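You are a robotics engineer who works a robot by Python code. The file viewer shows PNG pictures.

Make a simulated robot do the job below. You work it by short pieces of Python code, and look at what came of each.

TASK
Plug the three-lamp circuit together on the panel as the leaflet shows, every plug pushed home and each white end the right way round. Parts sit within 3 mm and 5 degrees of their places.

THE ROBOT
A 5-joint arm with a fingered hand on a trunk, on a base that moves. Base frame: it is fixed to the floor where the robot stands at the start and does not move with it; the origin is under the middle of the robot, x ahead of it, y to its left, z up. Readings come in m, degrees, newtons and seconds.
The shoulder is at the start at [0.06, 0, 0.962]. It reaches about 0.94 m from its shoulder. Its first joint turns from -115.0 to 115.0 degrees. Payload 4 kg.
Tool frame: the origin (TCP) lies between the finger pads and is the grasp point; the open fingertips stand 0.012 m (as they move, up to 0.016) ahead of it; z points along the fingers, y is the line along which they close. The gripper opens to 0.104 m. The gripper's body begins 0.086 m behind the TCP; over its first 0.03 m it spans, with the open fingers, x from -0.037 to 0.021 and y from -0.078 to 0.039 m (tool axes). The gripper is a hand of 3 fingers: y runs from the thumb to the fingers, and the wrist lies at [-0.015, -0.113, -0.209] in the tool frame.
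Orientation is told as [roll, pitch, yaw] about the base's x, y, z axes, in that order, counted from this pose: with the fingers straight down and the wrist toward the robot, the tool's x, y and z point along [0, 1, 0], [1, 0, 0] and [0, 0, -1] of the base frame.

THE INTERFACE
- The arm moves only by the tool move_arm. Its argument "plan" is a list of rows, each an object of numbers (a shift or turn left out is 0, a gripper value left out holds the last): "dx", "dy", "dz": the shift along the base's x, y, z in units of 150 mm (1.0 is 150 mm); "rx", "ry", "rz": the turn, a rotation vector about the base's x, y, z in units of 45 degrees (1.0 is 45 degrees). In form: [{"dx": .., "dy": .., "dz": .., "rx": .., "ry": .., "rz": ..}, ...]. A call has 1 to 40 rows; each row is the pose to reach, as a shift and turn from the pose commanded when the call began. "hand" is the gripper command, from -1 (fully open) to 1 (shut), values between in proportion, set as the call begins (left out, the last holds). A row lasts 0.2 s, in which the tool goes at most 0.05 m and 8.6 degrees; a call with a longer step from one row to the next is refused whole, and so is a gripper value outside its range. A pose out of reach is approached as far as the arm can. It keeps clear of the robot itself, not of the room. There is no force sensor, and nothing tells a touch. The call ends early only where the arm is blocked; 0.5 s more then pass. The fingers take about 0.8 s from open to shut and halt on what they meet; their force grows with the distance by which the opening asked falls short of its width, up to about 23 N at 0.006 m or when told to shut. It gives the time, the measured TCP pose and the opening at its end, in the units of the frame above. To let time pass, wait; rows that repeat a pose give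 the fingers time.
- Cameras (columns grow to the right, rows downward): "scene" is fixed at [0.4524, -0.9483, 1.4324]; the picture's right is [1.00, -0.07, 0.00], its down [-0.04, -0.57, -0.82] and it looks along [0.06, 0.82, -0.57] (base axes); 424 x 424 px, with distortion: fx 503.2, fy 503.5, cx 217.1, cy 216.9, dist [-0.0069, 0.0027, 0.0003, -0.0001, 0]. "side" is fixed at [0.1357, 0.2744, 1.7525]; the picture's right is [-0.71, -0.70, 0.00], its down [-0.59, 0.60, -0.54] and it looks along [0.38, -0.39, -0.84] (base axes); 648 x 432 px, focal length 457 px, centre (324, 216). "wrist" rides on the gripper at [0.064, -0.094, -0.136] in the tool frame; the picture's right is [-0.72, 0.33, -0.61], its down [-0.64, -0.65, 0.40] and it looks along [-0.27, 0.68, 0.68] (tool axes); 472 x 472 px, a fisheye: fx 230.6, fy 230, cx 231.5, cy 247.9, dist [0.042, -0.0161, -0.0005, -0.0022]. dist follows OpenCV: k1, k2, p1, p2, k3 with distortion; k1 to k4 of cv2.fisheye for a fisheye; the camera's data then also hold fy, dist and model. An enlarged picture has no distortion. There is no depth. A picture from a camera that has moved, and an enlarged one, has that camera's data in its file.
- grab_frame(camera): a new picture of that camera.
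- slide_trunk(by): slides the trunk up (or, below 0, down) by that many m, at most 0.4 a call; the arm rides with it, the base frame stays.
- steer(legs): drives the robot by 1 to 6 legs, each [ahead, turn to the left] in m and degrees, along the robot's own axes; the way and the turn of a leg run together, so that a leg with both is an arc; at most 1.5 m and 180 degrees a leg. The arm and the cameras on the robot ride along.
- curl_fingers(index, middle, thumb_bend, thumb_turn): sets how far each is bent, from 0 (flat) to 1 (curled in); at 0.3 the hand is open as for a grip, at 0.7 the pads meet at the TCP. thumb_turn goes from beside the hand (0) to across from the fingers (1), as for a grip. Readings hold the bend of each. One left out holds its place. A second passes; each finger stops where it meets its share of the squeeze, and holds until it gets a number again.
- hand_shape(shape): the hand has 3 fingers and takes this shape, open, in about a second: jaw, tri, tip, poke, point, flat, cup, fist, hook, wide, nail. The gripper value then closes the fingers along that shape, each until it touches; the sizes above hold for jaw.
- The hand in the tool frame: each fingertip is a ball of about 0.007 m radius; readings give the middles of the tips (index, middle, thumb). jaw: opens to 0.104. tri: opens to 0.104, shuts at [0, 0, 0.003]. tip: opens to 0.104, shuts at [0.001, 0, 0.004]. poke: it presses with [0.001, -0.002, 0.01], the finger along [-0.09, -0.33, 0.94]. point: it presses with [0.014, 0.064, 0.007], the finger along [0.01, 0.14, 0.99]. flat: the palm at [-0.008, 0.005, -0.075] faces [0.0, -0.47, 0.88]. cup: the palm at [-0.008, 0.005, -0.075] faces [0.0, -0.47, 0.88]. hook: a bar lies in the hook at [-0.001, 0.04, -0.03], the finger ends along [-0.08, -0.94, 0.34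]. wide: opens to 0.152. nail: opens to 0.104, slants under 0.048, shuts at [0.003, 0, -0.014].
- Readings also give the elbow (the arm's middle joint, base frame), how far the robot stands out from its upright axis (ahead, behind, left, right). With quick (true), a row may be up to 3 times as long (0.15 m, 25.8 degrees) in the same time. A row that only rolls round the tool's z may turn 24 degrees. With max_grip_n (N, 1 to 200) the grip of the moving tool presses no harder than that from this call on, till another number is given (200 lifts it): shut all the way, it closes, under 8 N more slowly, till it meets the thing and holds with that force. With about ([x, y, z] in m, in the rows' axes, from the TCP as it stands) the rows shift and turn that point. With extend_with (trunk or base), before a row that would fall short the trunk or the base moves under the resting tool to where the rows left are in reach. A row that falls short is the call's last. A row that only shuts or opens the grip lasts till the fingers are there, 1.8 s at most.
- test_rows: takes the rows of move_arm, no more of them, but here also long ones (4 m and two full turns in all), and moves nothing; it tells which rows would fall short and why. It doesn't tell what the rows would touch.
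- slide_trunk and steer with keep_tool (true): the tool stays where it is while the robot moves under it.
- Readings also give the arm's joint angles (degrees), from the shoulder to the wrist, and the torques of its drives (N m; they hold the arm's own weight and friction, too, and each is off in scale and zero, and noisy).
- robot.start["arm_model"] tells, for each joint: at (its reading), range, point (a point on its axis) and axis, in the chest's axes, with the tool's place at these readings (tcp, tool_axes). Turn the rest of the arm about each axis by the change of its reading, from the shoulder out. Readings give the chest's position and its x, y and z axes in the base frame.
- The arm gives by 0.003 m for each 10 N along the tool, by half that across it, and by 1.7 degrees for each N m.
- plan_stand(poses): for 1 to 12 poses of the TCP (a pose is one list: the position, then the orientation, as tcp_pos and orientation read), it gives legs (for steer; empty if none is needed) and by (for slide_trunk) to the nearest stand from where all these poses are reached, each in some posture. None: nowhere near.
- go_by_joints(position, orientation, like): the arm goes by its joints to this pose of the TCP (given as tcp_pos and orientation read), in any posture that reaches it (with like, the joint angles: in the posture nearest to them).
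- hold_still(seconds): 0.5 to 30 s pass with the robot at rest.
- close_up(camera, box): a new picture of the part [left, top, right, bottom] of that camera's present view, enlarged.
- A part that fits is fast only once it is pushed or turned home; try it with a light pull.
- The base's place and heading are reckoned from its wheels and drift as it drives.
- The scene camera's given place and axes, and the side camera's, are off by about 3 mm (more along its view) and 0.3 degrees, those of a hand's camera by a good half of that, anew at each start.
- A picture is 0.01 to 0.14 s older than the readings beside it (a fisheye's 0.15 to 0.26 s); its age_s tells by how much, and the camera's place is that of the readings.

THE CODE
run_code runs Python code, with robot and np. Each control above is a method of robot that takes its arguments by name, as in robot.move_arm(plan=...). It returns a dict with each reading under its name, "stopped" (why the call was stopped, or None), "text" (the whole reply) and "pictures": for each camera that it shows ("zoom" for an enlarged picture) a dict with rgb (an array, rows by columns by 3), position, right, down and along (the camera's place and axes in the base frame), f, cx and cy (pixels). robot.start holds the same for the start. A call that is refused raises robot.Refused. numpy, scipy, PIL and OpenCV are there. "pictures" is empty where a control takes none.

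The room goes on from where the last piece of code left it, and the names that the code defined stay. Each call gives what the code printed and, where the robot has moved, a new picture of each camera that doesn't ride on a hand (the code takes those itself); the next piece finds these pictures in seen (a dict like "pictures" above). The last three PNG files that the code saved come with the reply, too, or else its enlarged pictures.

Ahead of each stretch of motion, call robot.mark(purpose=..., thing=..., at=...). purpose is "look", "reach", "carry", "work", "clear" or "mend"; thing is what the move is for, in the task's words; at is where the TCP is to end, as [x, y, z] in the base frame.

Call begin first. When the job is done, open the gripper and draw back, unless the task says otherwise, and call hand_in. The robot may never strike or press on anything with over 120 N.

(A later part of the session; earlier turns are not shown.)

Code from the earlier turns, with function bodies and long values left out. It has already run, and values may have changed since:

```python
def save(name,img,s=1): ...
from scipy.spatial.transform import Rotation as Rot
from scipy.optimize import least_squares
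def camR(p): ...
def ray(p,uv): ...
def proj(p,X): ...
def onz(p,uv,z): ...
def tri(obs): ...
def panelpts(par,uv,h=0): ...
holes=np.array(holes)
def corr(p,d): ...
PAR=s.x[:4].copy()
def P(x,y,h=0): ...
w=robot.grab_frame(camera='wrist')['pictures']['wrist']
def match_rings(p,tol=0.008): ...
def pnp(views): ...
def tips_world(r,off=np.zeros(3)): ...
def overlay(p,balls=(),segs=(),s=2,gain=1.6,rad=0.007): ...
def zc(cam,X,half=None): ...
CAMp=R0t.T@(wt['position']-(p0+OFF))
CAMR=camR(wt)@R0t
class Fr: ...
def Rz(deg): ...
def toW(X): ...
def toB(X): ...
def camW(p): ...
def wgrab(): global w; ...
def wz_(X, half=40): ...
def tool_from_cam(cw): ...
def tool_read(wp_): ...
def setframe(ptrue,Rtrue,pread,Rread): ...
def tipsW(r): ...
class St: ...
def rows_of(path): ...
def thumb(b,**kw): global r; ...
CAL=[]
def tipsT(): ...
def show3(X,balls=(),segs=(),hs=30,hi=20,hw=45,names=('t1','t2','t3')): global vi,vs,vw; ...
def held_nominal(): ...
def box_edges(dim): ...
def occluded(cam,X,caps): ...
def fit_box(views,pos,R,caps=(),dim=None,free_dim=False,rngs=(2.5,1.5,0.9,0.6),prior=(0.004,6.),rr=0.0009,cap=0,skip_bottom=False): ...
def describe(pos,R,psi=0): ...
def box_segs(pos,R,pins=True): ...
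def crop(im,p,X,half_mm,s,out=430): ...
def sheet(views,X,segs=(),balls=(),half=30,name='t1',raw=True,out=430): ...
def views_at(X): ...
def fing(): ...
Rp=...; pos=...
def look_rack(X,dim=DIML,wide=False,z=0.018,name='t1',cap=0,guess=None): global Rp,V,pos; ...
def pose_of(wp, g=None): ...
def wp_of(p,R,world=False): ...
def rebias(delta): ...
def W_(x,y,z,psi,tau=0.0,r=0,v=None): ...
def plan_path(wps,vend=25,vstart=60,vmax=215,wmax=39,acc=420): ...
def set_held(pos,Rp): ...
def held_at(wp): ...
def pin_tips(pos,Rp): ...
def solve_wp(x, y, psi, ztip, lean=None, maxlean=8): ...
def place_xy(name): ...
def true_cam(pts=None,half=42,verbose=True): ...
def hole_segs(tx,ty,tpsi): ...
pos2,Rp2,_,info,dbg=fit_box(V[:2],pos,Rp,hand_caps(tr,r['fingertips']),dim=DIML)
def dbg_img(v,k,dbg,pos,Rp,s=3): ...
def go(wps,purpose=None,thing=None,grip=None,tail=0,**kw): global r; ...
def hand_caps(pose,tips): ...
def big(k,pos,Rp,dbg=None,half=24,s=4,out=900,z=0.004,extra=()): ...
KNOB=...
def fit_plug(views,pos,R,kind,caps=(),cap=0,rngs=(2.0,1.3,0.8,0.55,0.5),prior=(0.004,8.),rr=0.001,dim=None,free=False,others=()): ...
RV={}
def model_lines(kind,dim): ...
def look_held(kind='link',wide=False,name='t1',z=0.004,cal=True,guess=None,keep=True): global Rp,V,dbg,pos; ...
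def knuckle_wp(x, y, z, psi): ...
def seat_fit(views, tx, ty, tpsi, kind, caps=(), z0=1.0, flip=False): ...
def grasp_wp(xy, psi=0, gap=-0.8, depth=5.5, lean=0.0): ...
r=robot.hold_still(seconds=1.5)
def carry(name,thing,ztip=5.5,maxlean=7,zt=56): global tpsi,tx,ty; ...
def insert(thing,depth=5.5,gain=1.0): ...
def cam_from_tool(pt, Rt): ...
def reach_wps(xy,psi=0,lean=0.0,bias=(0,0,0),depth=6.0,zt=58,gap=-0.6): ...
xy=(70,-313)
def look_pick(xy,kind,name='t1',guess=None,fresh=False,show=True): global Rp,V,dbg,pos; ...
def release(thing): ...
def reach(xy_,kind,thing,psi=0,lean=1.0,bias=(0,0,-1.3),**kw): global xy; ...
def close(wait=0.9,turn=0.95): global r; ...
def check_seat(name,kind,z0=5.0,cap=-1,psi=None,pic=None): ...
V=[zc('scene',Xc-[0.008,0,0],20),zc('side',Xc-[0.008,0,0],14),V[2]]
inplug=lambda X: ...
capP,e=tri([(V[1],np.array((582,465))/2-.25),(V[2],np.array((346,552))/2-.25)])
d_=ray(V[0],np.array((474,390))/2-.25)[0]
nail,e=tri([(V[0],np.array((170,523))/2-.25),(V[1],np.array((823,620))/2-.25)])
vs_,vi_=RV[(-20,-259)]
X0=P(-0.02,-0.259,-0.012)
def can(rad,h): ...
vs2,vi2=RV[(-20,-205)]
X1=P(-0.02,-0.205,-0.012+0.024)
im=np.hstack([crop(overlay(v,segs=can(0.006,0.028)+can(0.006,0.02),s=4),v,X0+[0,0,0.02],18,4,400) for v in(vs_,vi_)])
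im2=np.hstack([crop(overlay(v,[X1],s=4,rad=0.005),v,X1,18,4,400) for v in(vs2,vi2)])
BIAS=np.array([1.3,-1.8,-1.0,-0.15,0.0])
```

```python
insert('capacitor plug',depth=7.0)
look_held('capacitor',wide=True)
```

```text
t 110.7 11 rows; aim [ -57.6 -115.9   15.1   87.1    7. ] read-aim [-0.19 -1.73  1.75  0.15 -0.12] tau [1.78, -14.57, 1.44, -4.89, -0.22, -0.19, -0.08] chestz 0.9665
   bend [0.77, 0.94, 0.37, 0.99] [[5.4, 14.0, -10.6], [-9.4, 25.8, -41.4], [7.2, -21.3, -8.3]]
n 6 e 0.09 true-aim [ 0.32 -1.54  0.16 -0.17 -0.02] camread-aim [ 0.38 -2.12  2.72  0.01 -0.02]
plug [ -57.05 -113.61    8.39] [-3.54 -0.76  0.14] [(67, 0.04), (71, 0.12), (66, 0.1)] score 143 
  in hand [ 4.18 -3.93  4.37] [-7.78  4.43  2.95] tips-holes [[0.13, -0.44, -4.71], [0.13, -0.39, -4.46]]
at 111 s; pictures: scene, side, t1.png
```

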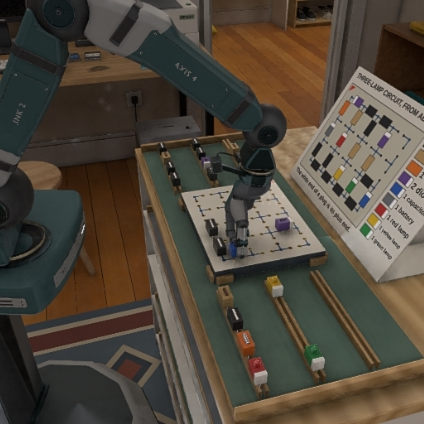

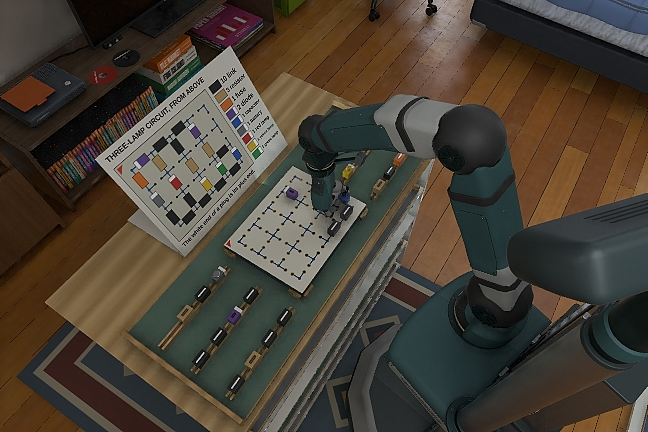

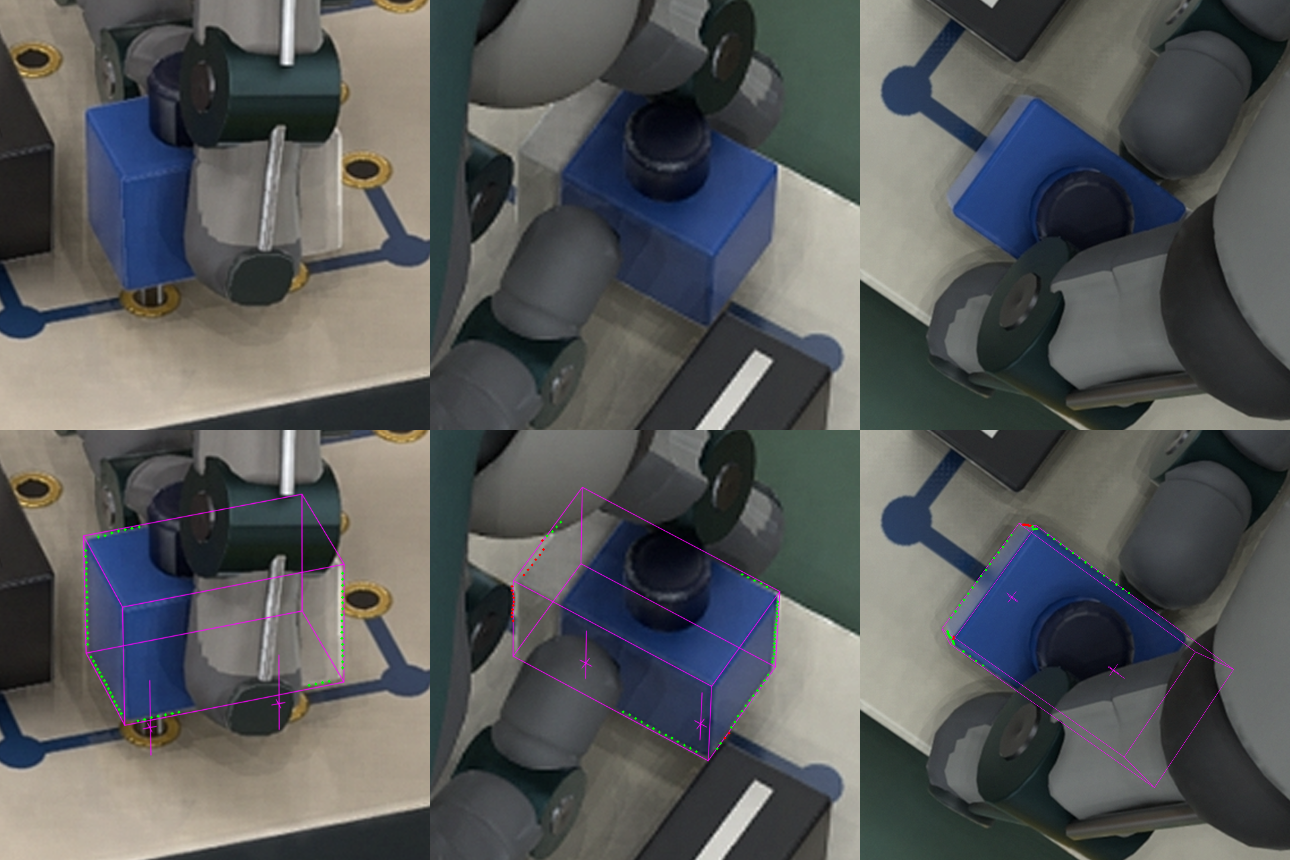

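```python
PLACED={'H33':'link','H23':'link','V30':'diode','V42':'capacitor'}
def placed_caps():
    out=[]
    for n_ in PLACED:
        x_,y_,ps_=place_xy(n_); dv=np.array([-np.sin(np.radians(ps_)),np.cos(np.radians(ps_))])*0.008
        for z in(0.009,0.018): out.append((P(x_/1000+dv[0],y_/1000+dv[1],z),P(x_/1000-dv[0],y_/1000-dv[1],z),0.0115))
    return out
def pnp(views,cw,cexp):
    M=[(p,)+match_rings(p,0.006) for p in views]; M=[m for m in M if len(m[1])]
    d0=np.r_[cexp[0]-cw['position'],Rot.from_matrix(cexp[1].T@camR(cw)).as_rotvec()]
    g=lambda d:np.concatenate([((proj(corr(p,d),panelpts(PAR,hh))-uv)*1000/p['f']).ravel() for p,uv,hh in M]) if M else np.zeros(0)
    f=lambda d:np.r_[g(d)/0.3,(d[:3]-d0[:3])/0.002,np.degrees(d[3:]-d0[3:])/0.2]
    s=least_squares(f,d0,loss='soft_l1',f_scale=1.5,x_scale=1e-3)
    return s.x,(g(s.x).std() if M else -1),len({tuple(h) for m in M for h in m[2]})
def true_cam(verbose=True):
    wgrab(); cw=camW(w); p,R=pose_of(St.wp+BIAS); p=toW(p); R=Rz(Fr.yaw)@R; cexp=(p+R@CAMp,CAMR@R.T)
    Hh=panelpts(PAR,holes); dirs=Hh-cexp[0]; dirs/=np.linalg.norm(dirs,axis=1)[:,None]
    ok=(dirs@cexp[1][2]>0.62)&~occluded(cexp[0],Hh+[0,0,0.0045],hand_caps((p,R),r['fingertips'])+placed_caps())
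    uv=proj(cw,Hh); views=[]; left=ok.copy()
    while left.any() and len(views)<6:
        cnt=[(np.abs(uv[left]-u).max(1)<34).sum() if l else -1 for u,l in zip(uv,left)]; k=int(np.argmax(cnt)); m=left&(np.abs(uv-uv[k]).max(1)<34)
        c=(uv[m].min(0)+uv[m].max(0))/2; views.append(wz_(onz(cw,c,PAR[2])[0],44)); left&=~m
    d,e,n=pnp(views,cw,cexp); ct=corr(cw,d); pt,Rt=tool_from_cam(ct)
    wt_=wp_of(pt,Rt,True); wt_[3]=(wt_[3]-St.wp[3]+180)%360-180+St.wp[3]
    if verbose: print('rings',n,'of',ok.sum(),'e',round(e,2),'true-aim',(wt_-St.wp).round(2))
    CAL.append((St.wp.copy(),wt_,n)); St.d=d; St.true=(pt,Rt); St.wt=wt_
    return d
true_cam()
release('capacitor plug')
reach((-20,-367-1.5),'lamp','green lamp plug',lean=1.0,bias=(0.2,-2.3,-1.3),depth=6.0)
_=check_seat('V42','capacitor',z0=7,pic='t2')
```

```text
rings 26 of 26 e 0.24 true-aim [ 0.34 -1.53  0.05 -0.16 -0.04]
t 111.7 thumb 0.3 index [  5.2  12.3 -10.4] thumb [ 12.1 -32.8 -17.6] w 0.0332 read-aim [ 1.2  -0.49  2.85  0.15 -0.12]
t 116.2 22 rows; aim [ -24.4 -366.1   -4.3    0.     1. ] read-aim [-0.42 -1.84 -0.28  0.11  0.07] tau [1.32, -22.68, 1.52, -6.57, -0.24, -0.15, -0.11] chestz 0.9664
   bend [0.77, 0.94, 0.33, 0.94] [[5.2, 12.3, -10.4], [-9.4, 25.8, -41.4], [8.0, -49.2, -35.6]]
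true-aim [-1.04 -0.9  -1.3 ] plug [ -20.84 -367.11  -11.98] [-0.45 -0.7   0.86] [(102, 0.13), (107, 0.04), (66, 0.06)] 
  in hand [ 4.85 -2.97  3.8 ] [-1.15 -1.56  0.98] index in plug [15.7 -0.2 13.8] thumb [-45.1   3.1  40.7]
V42 [ -57.12 -113.86    8.39] [-1.07 -1.4   0.3 ] [(103, 0.08), (104, 0.06)] corners [8.95 8.17 8.61 7.83]
at 116 s; pictures: scene, side, t1.png, t2.png
```

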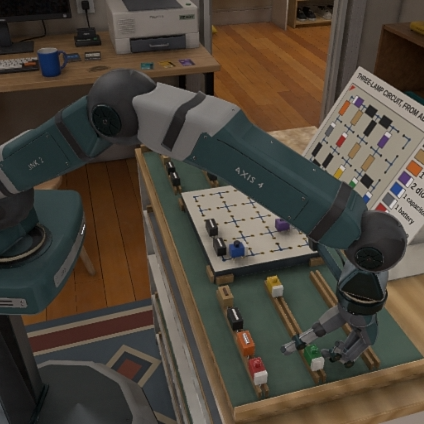

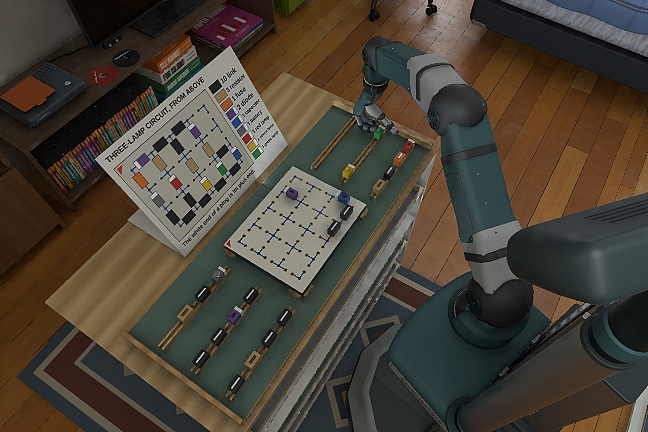

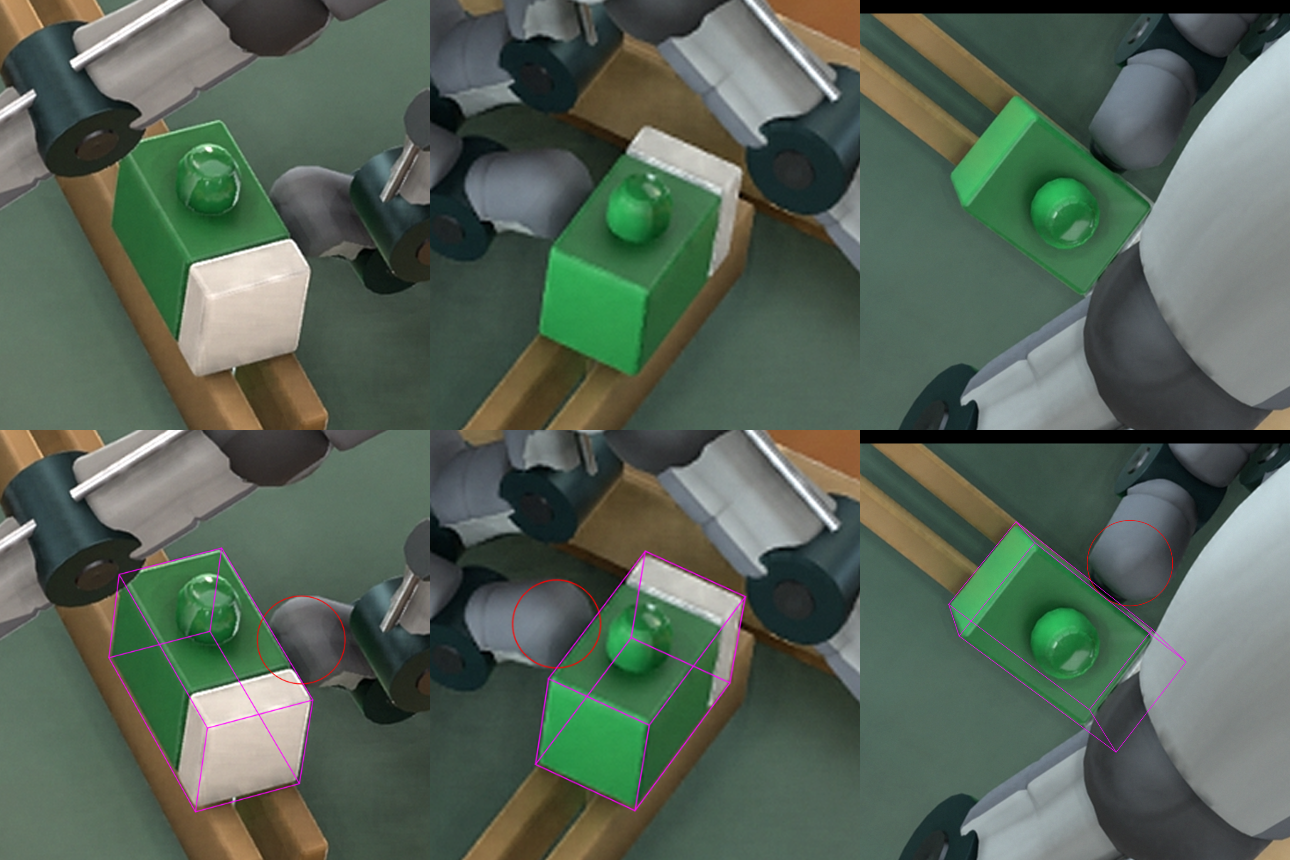

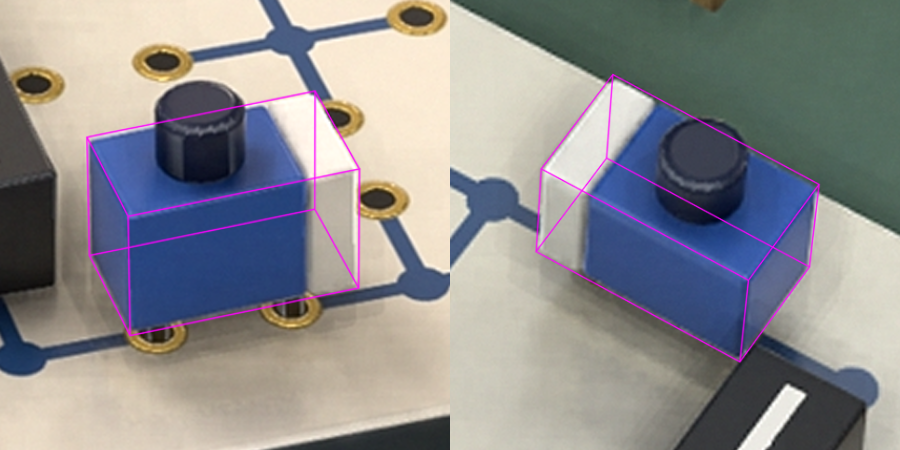

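```python
def lift_check(kind,thing,name='t1'):
    go([W_(*(St.wp+[0,0,11,0,0]),v=35)],purpose='carry',thing=thing,vstart=15,vend=25,tail=2); fing()
    look_pick(xy,kind,guess=(pos+[0,0,0.0085],Rp@Rot.from_euler('y',2*np.cos(np.radians(St.wp[3])),degrees=True).as_matrix()),name=name)
close(1.0,0.965)
lift_check('lamp','green lamp plug')
```

```text
t 117.5 thumb 0.72 index [  5.2  12.3 -10.4] thumb [  1.3 -32.1 -15.3] w 0.0297 read-aim [-0.34 -1.96 -0.18  0.11  0.07]
t 118.5 [1.33, -21.58, 1.32, -6.09, -0.24, -0.34, -0.09]
   bend [0.77, 0.94, 0.34, 1.0] [[5.9, 13.7, -10.2], [-9.4, 25.8, -41.4], [2.3, -22.8, -8.8]]
t 119.3 4 rows; aim [ -24.4 -366.1    6.7    0.     1. ] read-aim [ 1.   -1.43  0.22  0.11  0.07] tau [1.67, -22.29, 1.54, -6.92, -0.12, -0.07, -0.02] chestz 0.9664
   bend [0.76, 0.94, 0.32, 0.99] [[5.0, 13.6, -8.0], [-9.4, 25.8, -41.4], [3.2, -22.8, -8.6]]
true-aim [-0.02 -0.6  -1.29] plug [ -19.74 -365.     -3.59] [-2.21  4.76  2.53] [(45, 0.07), (69, 0.08), (71, 0.11)] 
  in hand [ 6.62 -2.86  6.45] [-2.92  3.91  2.61] index in plug [15.3 -3.1 15.5] thumb [-21.1  -3.2  13.4]
at 119 s; pictures: scene, side, t1.png
```

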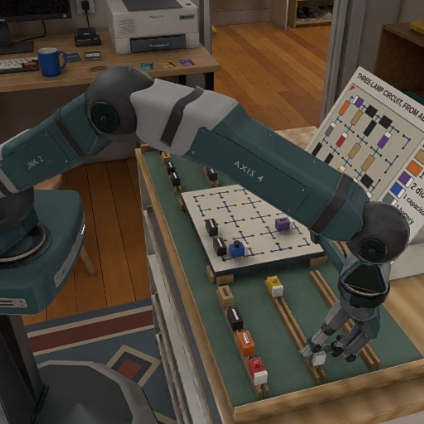

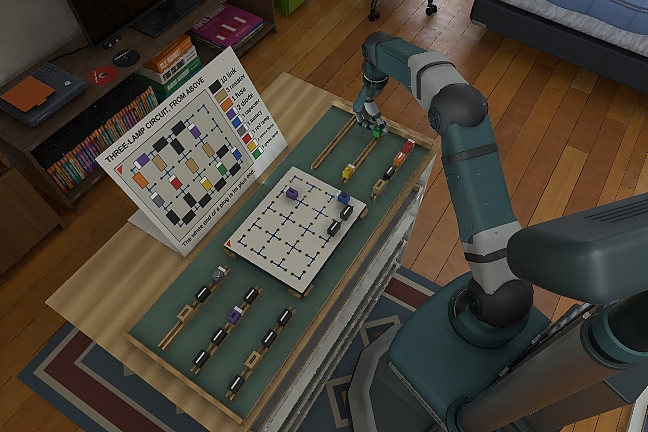

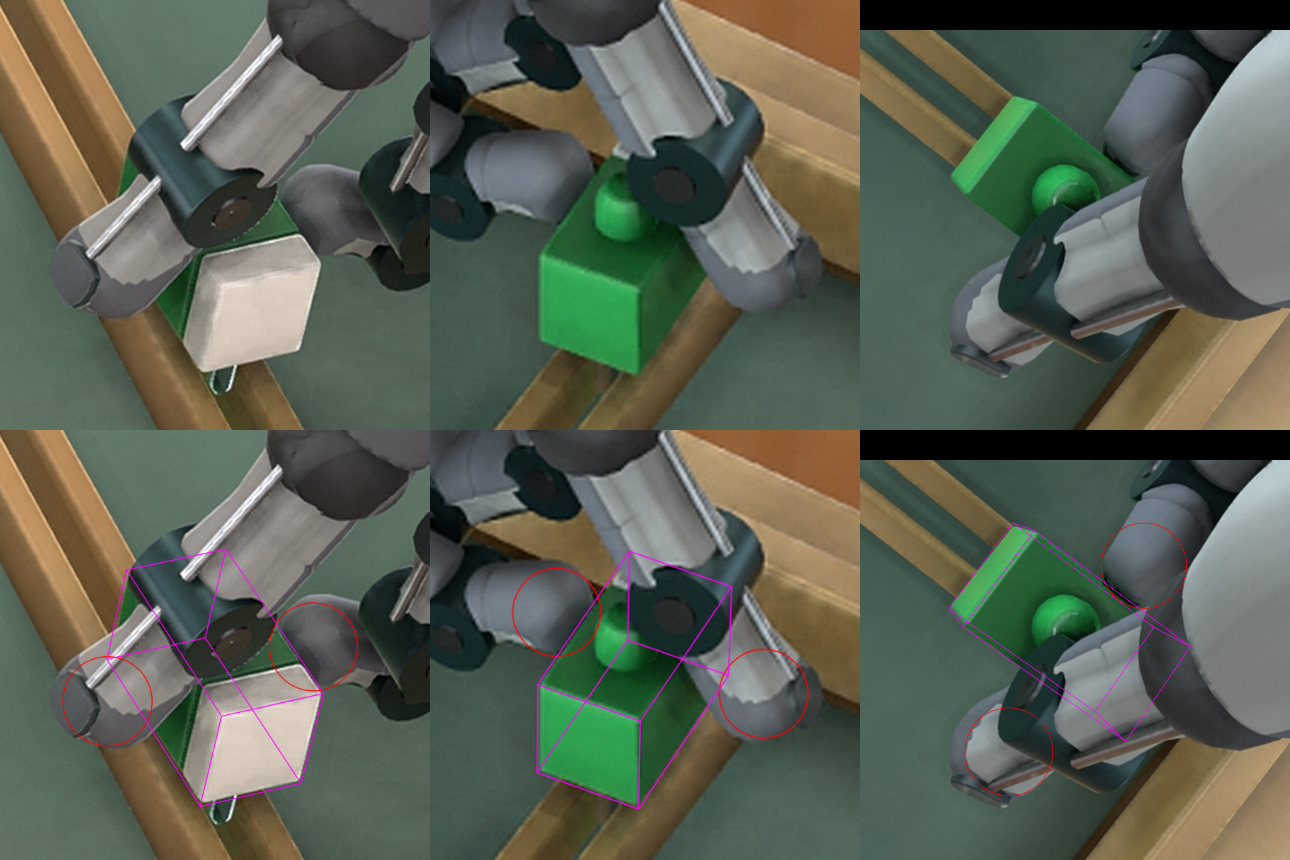

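```python
set_held(pos+[0,0,0.0005],Rp); BIAS=np.array([1.0,-2.2,-0.9,-0.18,0.0])
carry('V32','green lamp plug',zt=68,ztip=6)
look_held('lamp',wide=True)
```

```text
t 123.5 20 rows; aim [-56.2 -58.8  28.2  87.5   2.9] read-aim [-0.29 -1.14  1.46  0.1  -0.28] tau [1.08, -13.89, 1.82, -5.67, -0.19, -0.15, -0.08] chestz 0.9664
   bend [0.76, 0.94, 0.33, 1.0] [[5.0, 14.1, -8.9], [-9.4, 25.8, -41.4], [2.4, -23.0, -8.0]]
rings 22 of 23 e 0.17 true-aim [-0.29 -2.07 -0.04 -0.29 -0.19]
plug [-56.66 -56.5   17.98] [-2.52 -1.58  1.49] [(72, 0.06), (65, 0.09), (76, 0.05)] score 162 
  in hand [ 4.94 -3.32  7.71] [-4.37  2.53  4.25] tips-holes [[0.72, -0.32, 4.74], [0.7, 0.19, 5.26]]
at 124 s; pictures: scene, side, t1.png
```

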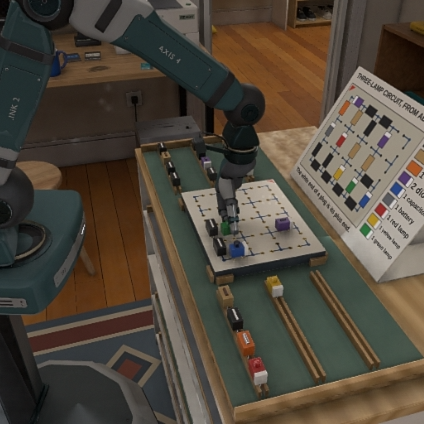

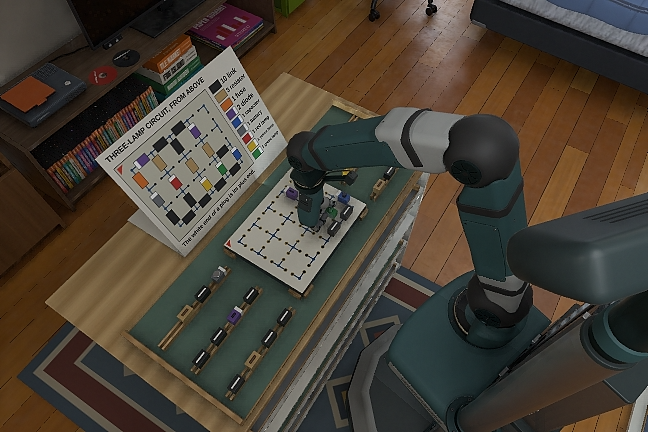

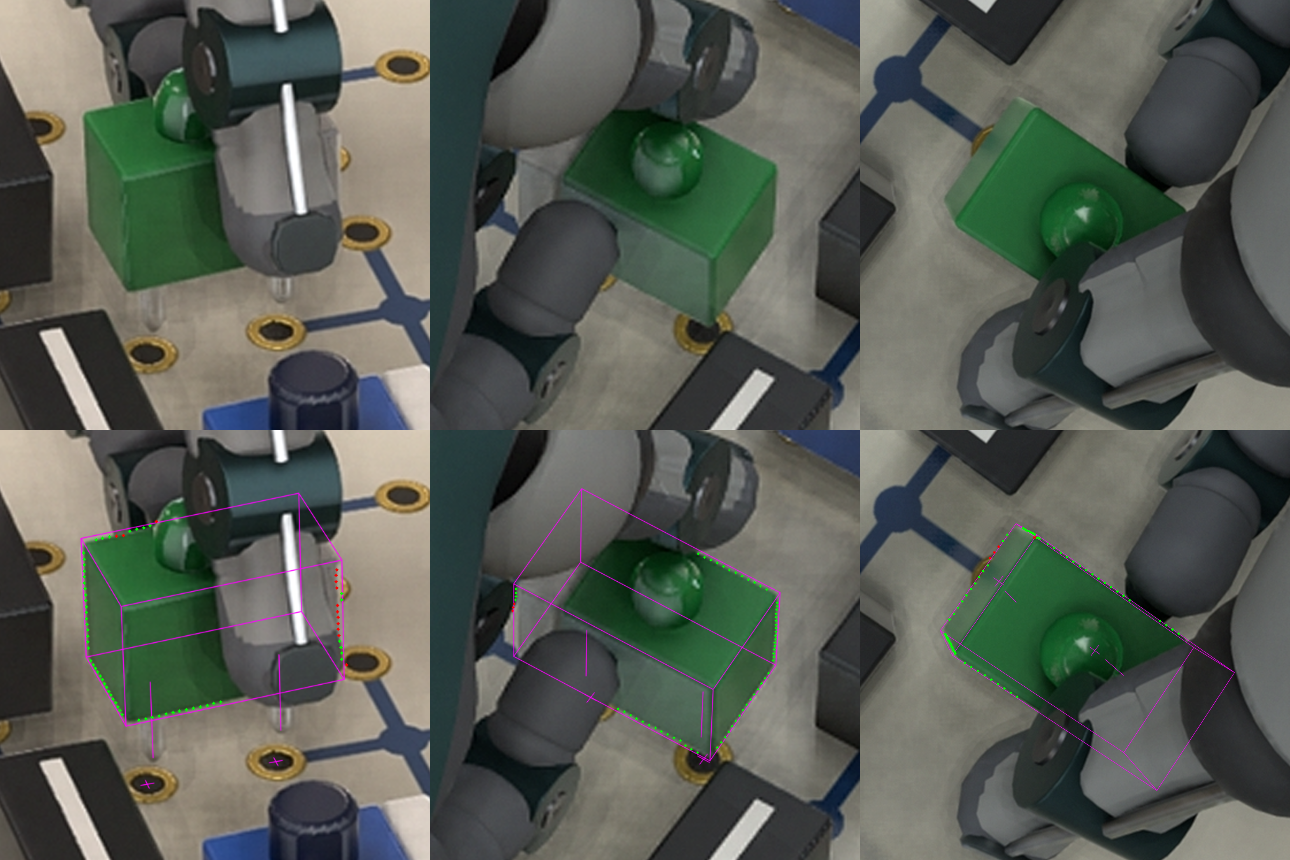

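```python
def seated():
    ok=St.err[:,2].max()<-2.8 and np.abs(St.err[:,:2]).max()<1.0 and dbg[4]>80
    print('pins in:',ok); return ok
insert('green lamp plug',depth=7.5)
look_held('lamp',wide=True,name='t2')
if seated():
    PLACED['V32']='lamp'; release('green lamp plug')
    reach((70,259),'link','link plug',lean=0.0,bias=(0.3,0.0,-1.3),depth=6.0)
```

```text
t 125.4 9 rows; aim [-56.4 -59.6  14.9  85.9   2.9] read-aim [ 0.29  0.52  2.28  0.06 -0.2 ] tau [1.79, -13.96, 1.48, -4.34, -0.19, -0.05, -0.07] chestz 0.9664
   bend [0.77, 0.94, 0.32, 0.98] [[5.0, 14.6, -9.2], [-9.4, 25.8, -41.4], [4.2, -23.0, -9.6]]
rings 22 of 27 e 0.17 true-aim [ 1.46 -0.61  0.75 -0.17 -0.13]
plug [-57.17 -56.55   6.67] [-2.71 -1.93 -0.2 ] [(55, 0.14), (66, 0.05), (77, 0.07)] score 134 
  in hand [ 7.07 -4.16  6.61] [-4.82  2.6   3.96] tips-holes [[0.28, -0.14, -6.63], [0.27, -0.19, -5.98]]
pins in: True
t 126.6 thumb 0.3 index [ 5.4 12.7 -9.9] thumb [  6.9 -32.5 -16. ] w 0.0312 read-aim [-0.2   0.12  0.88  0.06 -0.2 ]
t 130.9 21 rows; aim [ 65.2 259.   -4.1   0.    0. ] read-aim [-0.82 -0.86  1.7  -0.14 -0.  ] tau [1.01, -22.55, 1.68, -6.83, -0.16, -0.32, -0.1] chestz 0.9664
   bend [0.77, 0.94, 0.33, 0.95] [[5.4, 12.7, -9.9], [-9.4, 25.8, -41.4], [5.9, -48.9, -34.1]]
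true-aim [ 0.27 -1.43 -1.29] plug [ 70.02 259.12 -11.97] [ 0.05 -1.04  0.24] [(162, 0.08), (81, 0.05), (112, 0.06)] 
  in hand [ 6.57 -3.16  4.13] [ 0.09 -1.14  0.36] index in plug [16.1 -1.2 13.7] thumb [-45.   -0.3  39.1]
at 131 s; pictures: scene, side, t2.png, t1.png
```

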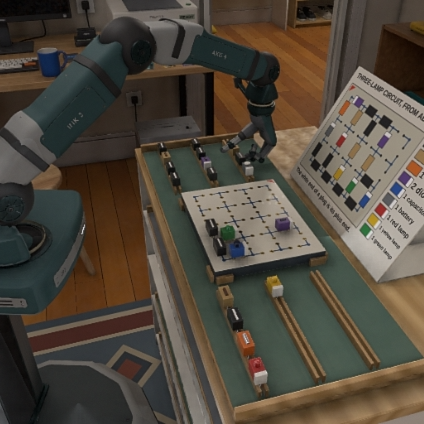

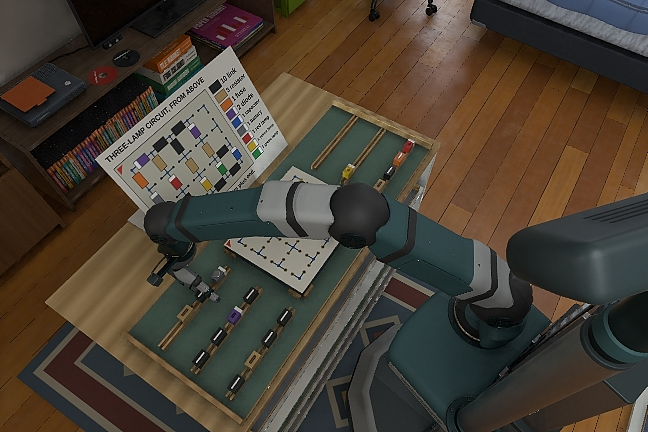

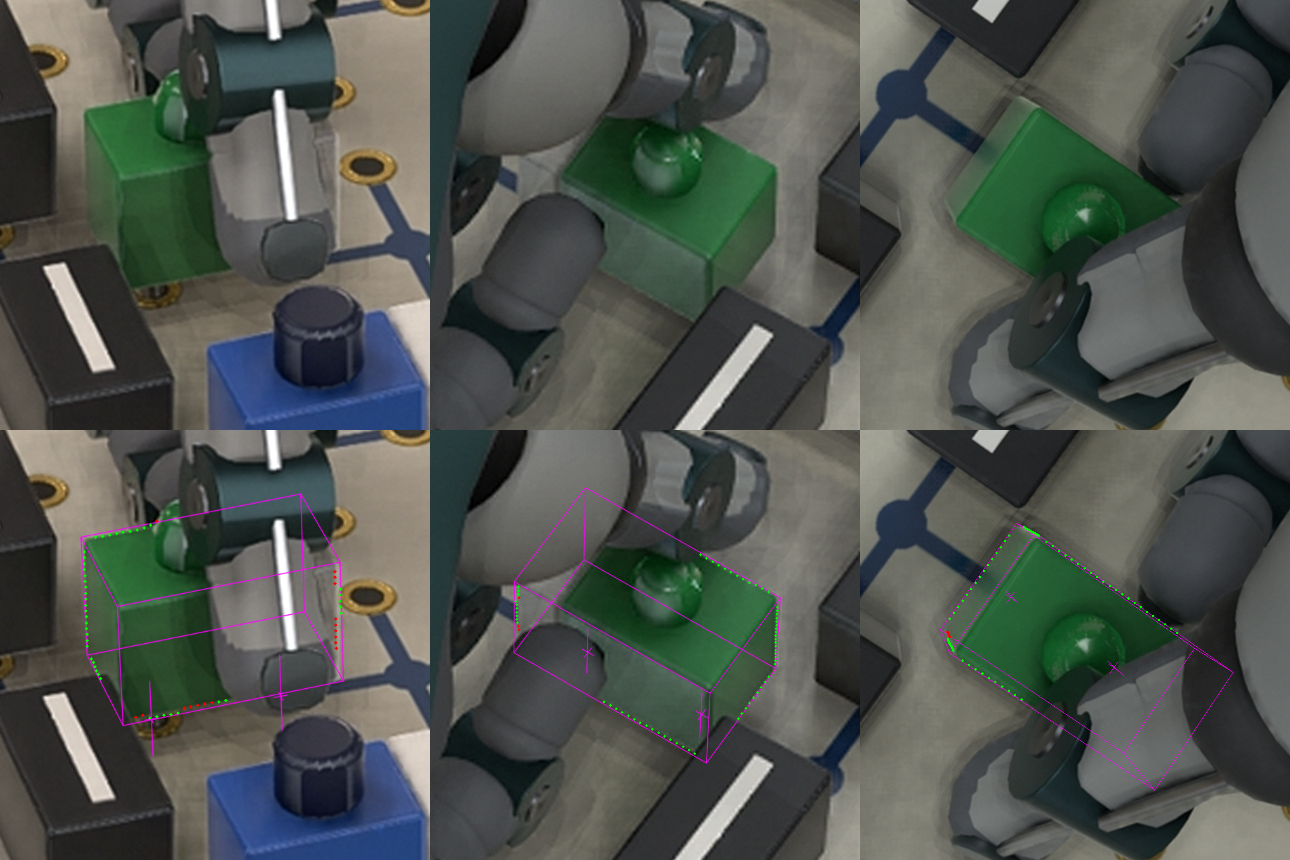

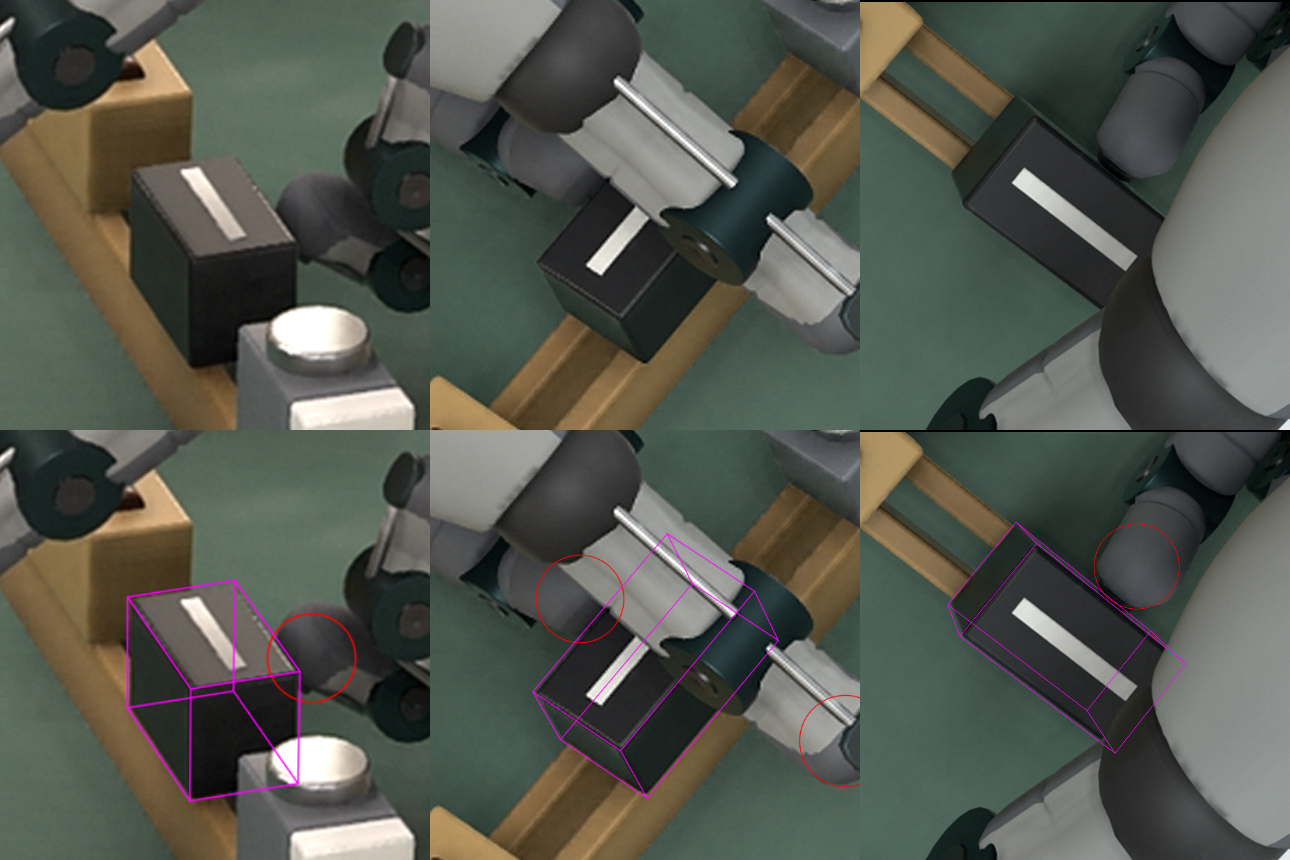

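```python
import inspect
close(1.0,0.965); lift_check('link','link plug')
```

```text
t 132.2 thumb 0.72 index [ 5.4 12.7 -9.9] thumb [ -0.4 -33.9 -18.4] w 0.0323 read-aim [-1.   -0.72  1.7  -0.14 -0.  ]
t 133.2 [1.62, -22.06, 1.71, -6.59, -0.19, -0.41, -0.09]
   bend [0.77, 0.94, 0.36, 1.0] [[4.7, 13.1, -9.7], [-9.4, 25.8, -41.4], [2.9, -21.2, -8.3]]
t 134.1 4 rows; aim [ 65.2 259.    6.9   0.    0. ] read-aim [ 0.76 -1.1   1.6  -0.14 -0.  ] tau [1.5, -22.64, 1.8, -7.18, -0.21, -0.19, -0.09] chestz 0.9664
   bend [0.76, 0.94, 0.35, 1.0] [[4.7, 14.5, -8.6], [-9.4, 25.8, -41.4], [2.8, -20.7, -7.9]]
true-aim [ 1.8  -2.21 -1.3 ] plug [ 70.8  258.28  -3.1 ] [-0.19  5.42  0.36] [(82, 0.08), (71, 0.03), (106, 0.03)] 
  in hand [ 6.5  -3.91  6.24] [-0.16  5.33  0.48] index in plug [16.9 -2.  16.5] thumb [-18.1  -3.6  12.6]
at 134 s; pictures: scene, side, t1.png
```

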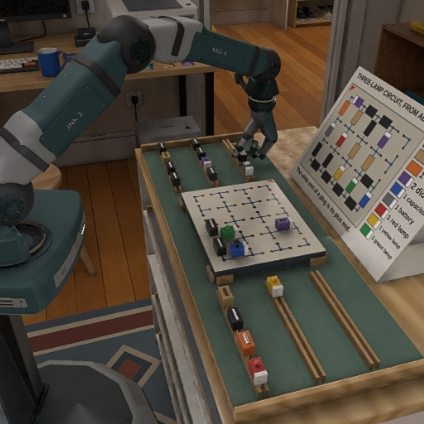

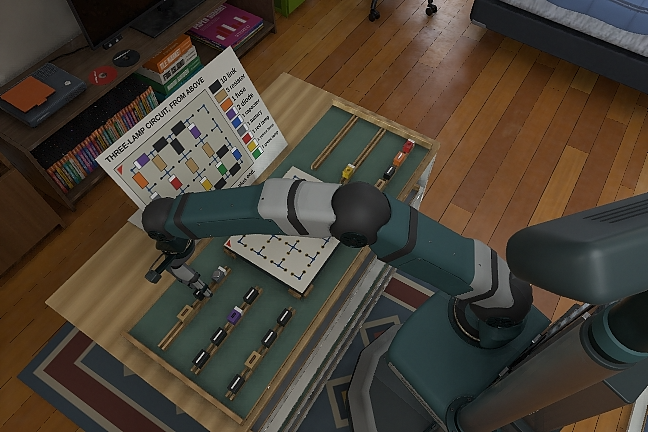

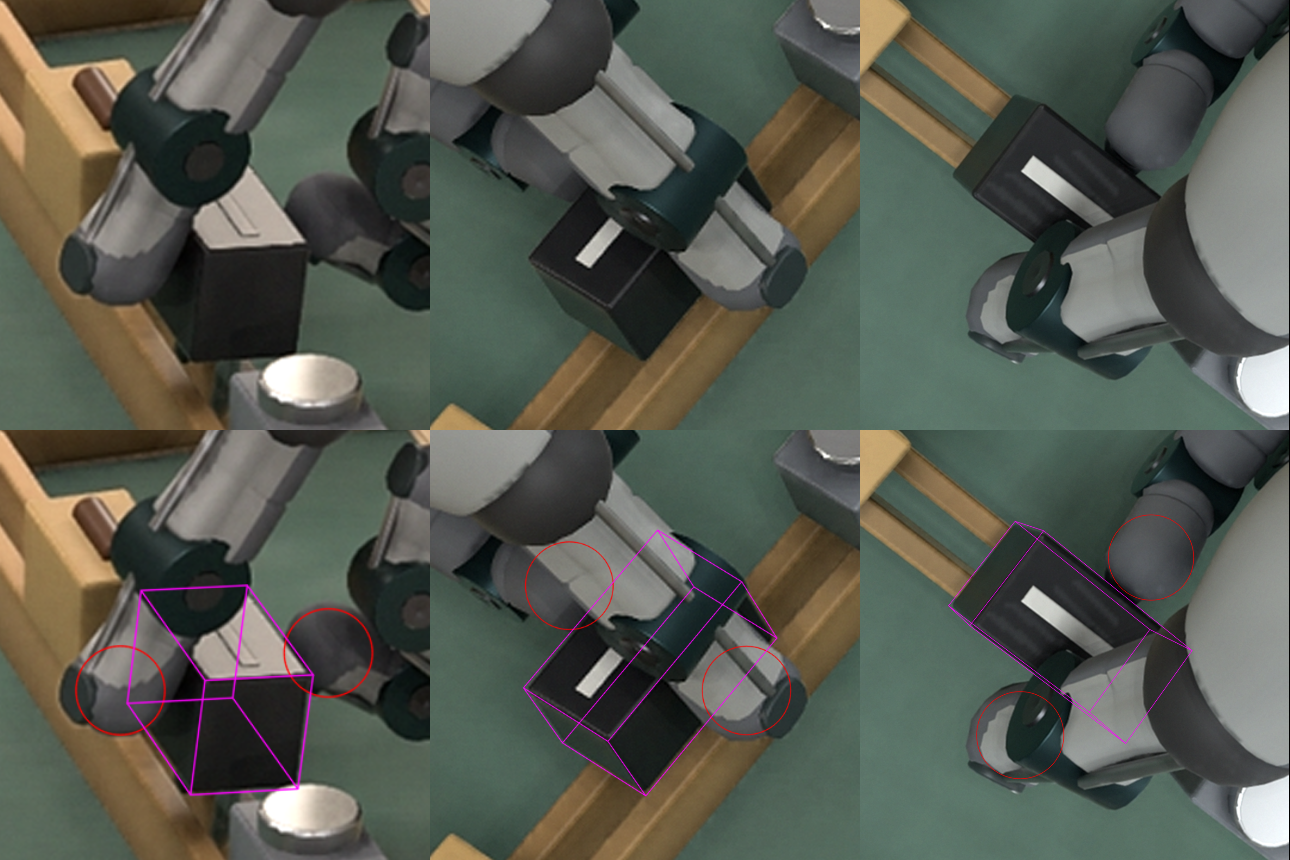

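```python
set_held(pos+[0,0,0.0005],Rp)
BIAS=np.array([1.2,-0.5,-1.3,-0.2,0.2])
print(place_xy('H13'),solve_wp(*place_xy('H13'),6,maxlean=7))
carry('H13','link plug',zt=68,ztip=6); look_held('link',wide=True); print('true-aim',(St.wt-St.wp).round(2))
```

```text
(np.float64(-85.5), np.float64(28.5), 0.0) [-90.0481  26.9902  26.8484  -0.4815  -5.3207]
t 137.5 16 rows; aim [-91.2  27.5  28.1  -0.3  -5.5] read-aim [ 0.72 -3.12 -0.01 -0.03  0.11] tau [1.57, -13.05, 1.74, -5.7, -0.18, -0.43, -0.07] chestz 0.9664
   bend [0.76, 0.94, 0.36, 1.0] [[4.7, 14.5, -8.6], [-9.4, 25.8, -41.4], [3.5, -20.5, -8.0]]
rings 27 of 28 e 0.19 true-aim [ 1.3  -2.14 -1.42 -0.39  0.08]
plug [-85.66  26.58  16.57] [-0.23  1.63  0.41] [(96, 0.06), (85, 0.29), (94, 0.09)] score 188 
  in hand [ 6.24 -4.41  8.02] [-0.43  7.06  1.09] tips-holes [[-0.6, -1.98, 3.54], [-0.46, -1.98, 3.62]]
true-aim [ 1.3  -2.14 -1.42 -0.39  0.08]
at 138 s; pictures: scene, side, t1.png
```

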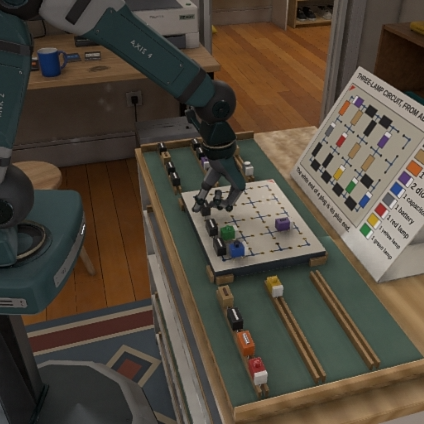

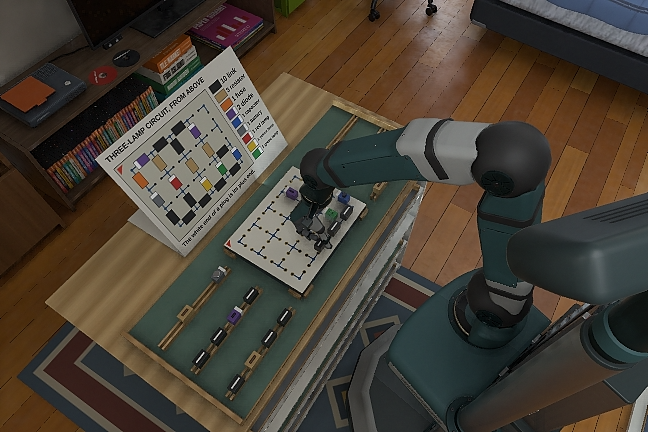

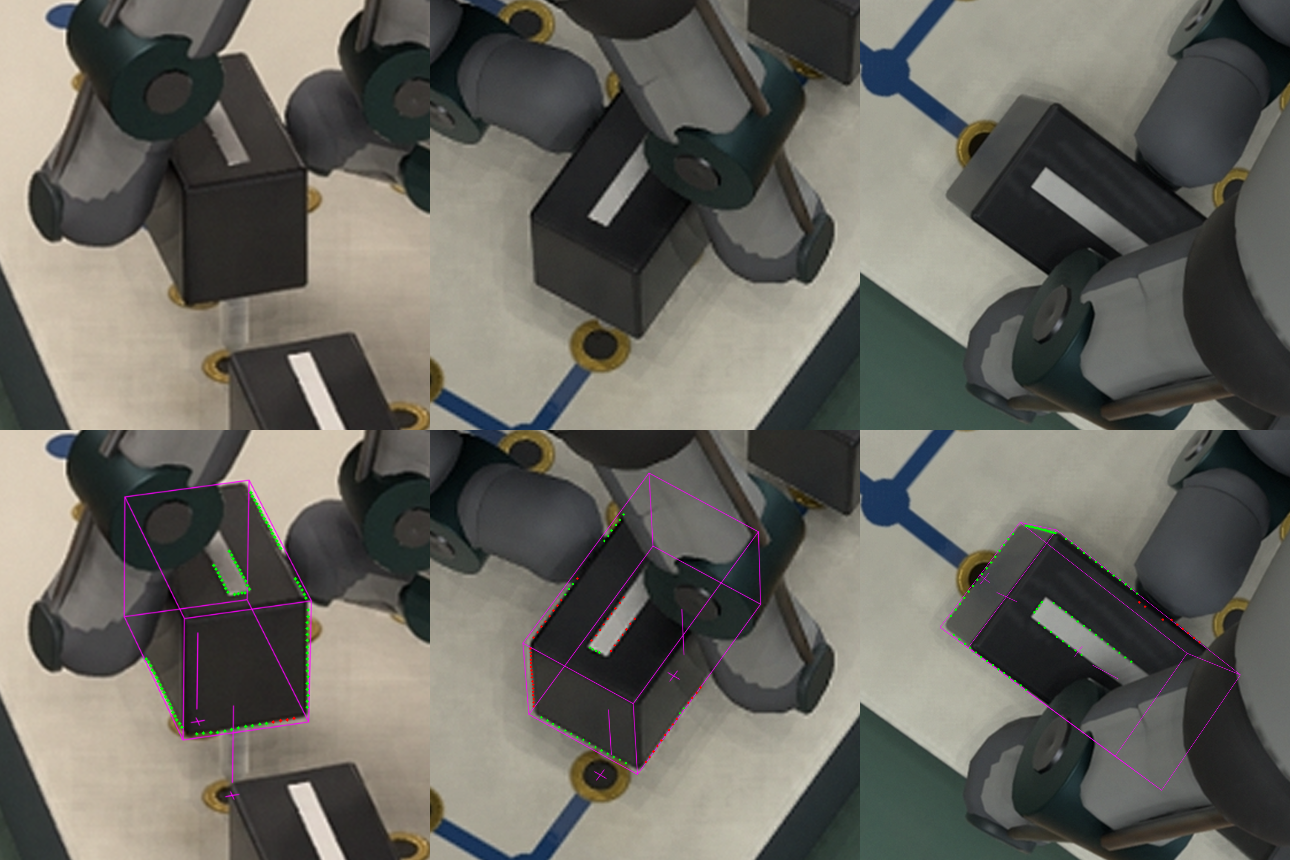

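```python
look_held('link',wide=True)
```

```text
rings 27 of 28 e 0.19 true-aim [ 1.3  -2.14 -1.42 -0.39  0.08]
plug [-85.69  26.53  16.59] [-0.32  1.67  0.27] [(96, 0.09), (85, 0.28), (94, 0.09)] score 184 
  in hand [ 6.19 -4.44  8.  ] [-0.53  7.11  0.95] tips-holes [[-0.62, -2.04, 3.55], [-0.53, -2.04, 3.65]]
at 138 s; pictures: t1.png
```

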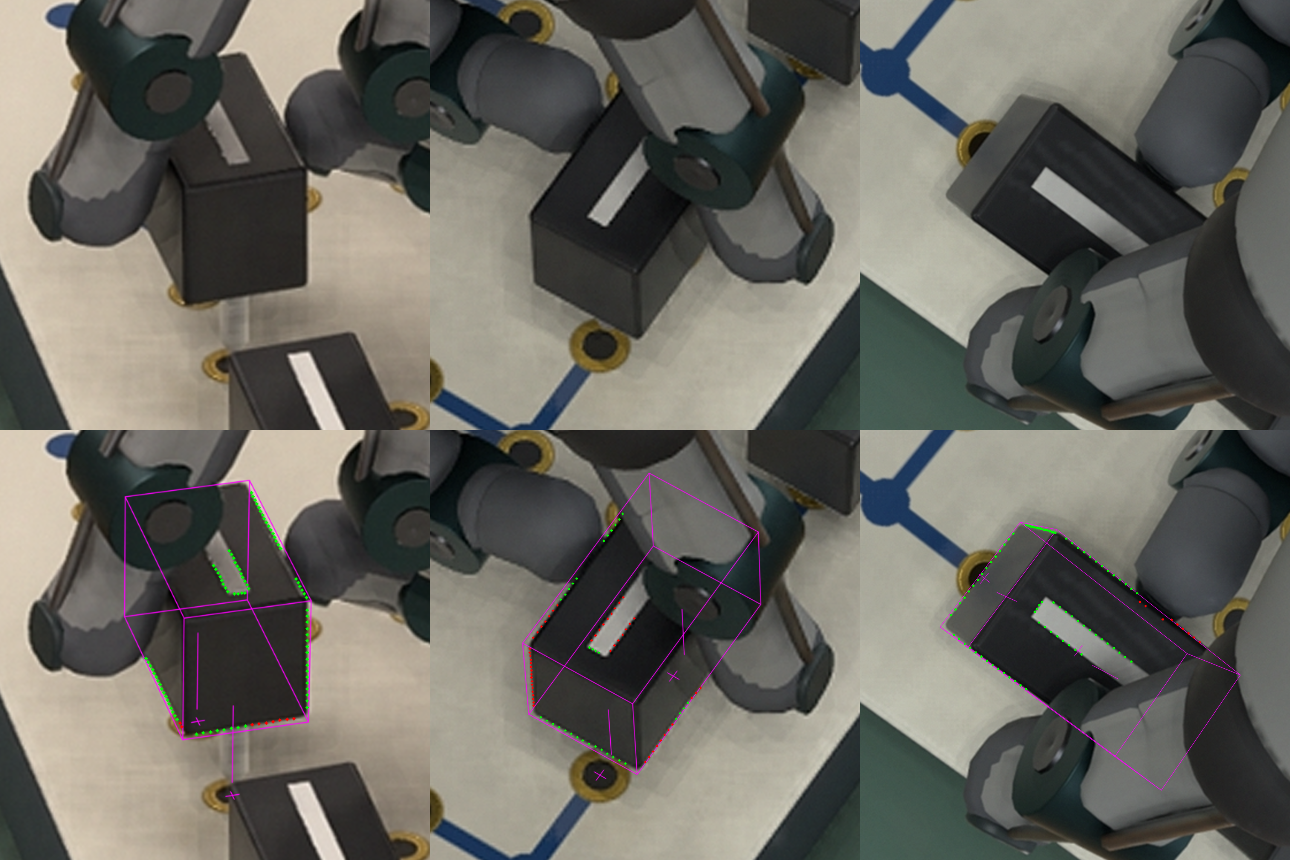

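```python
insert('link plug',depth=7.5); look_held('link',wide=True,name='t2'); ok=seated()
```

```text
t 139.0 7 rows; aim [-91.3  29.4  16.2  -0.6  -5.5] read-aim [ 0.84 -2.39  0.29  0.15  0.11] tau [1.34, -11.57, 1.66, -4.96, -0.2, -0.44, -0.07] chestz 0.9664
   bend [0.77, 0.94, 0.35, 1.0] [[5.0, 13.2, -9.9], [-9.4, 25.8, -41.4], [3.8, -21.7, -8.3]]
rings 28 of 28 e 0.23 true-aim [ 0.97 -1.41  0.33 -0.1   0.03]
plug [-85.62  29.05   7.79] [-1.99 -0.57  0.27] [(95, 0.03), (80, 0.06), (103, 0.06)] score 232 
  in hand [ 6.05 -3.87  6.71] [-2.23  4.9   1.02] tips-holes [[-0.03, 0.1, -5.53], [0.05, 0.11, -4.87]]
pins in: True
at 139 s; pictures: scene, side, t2.png
```

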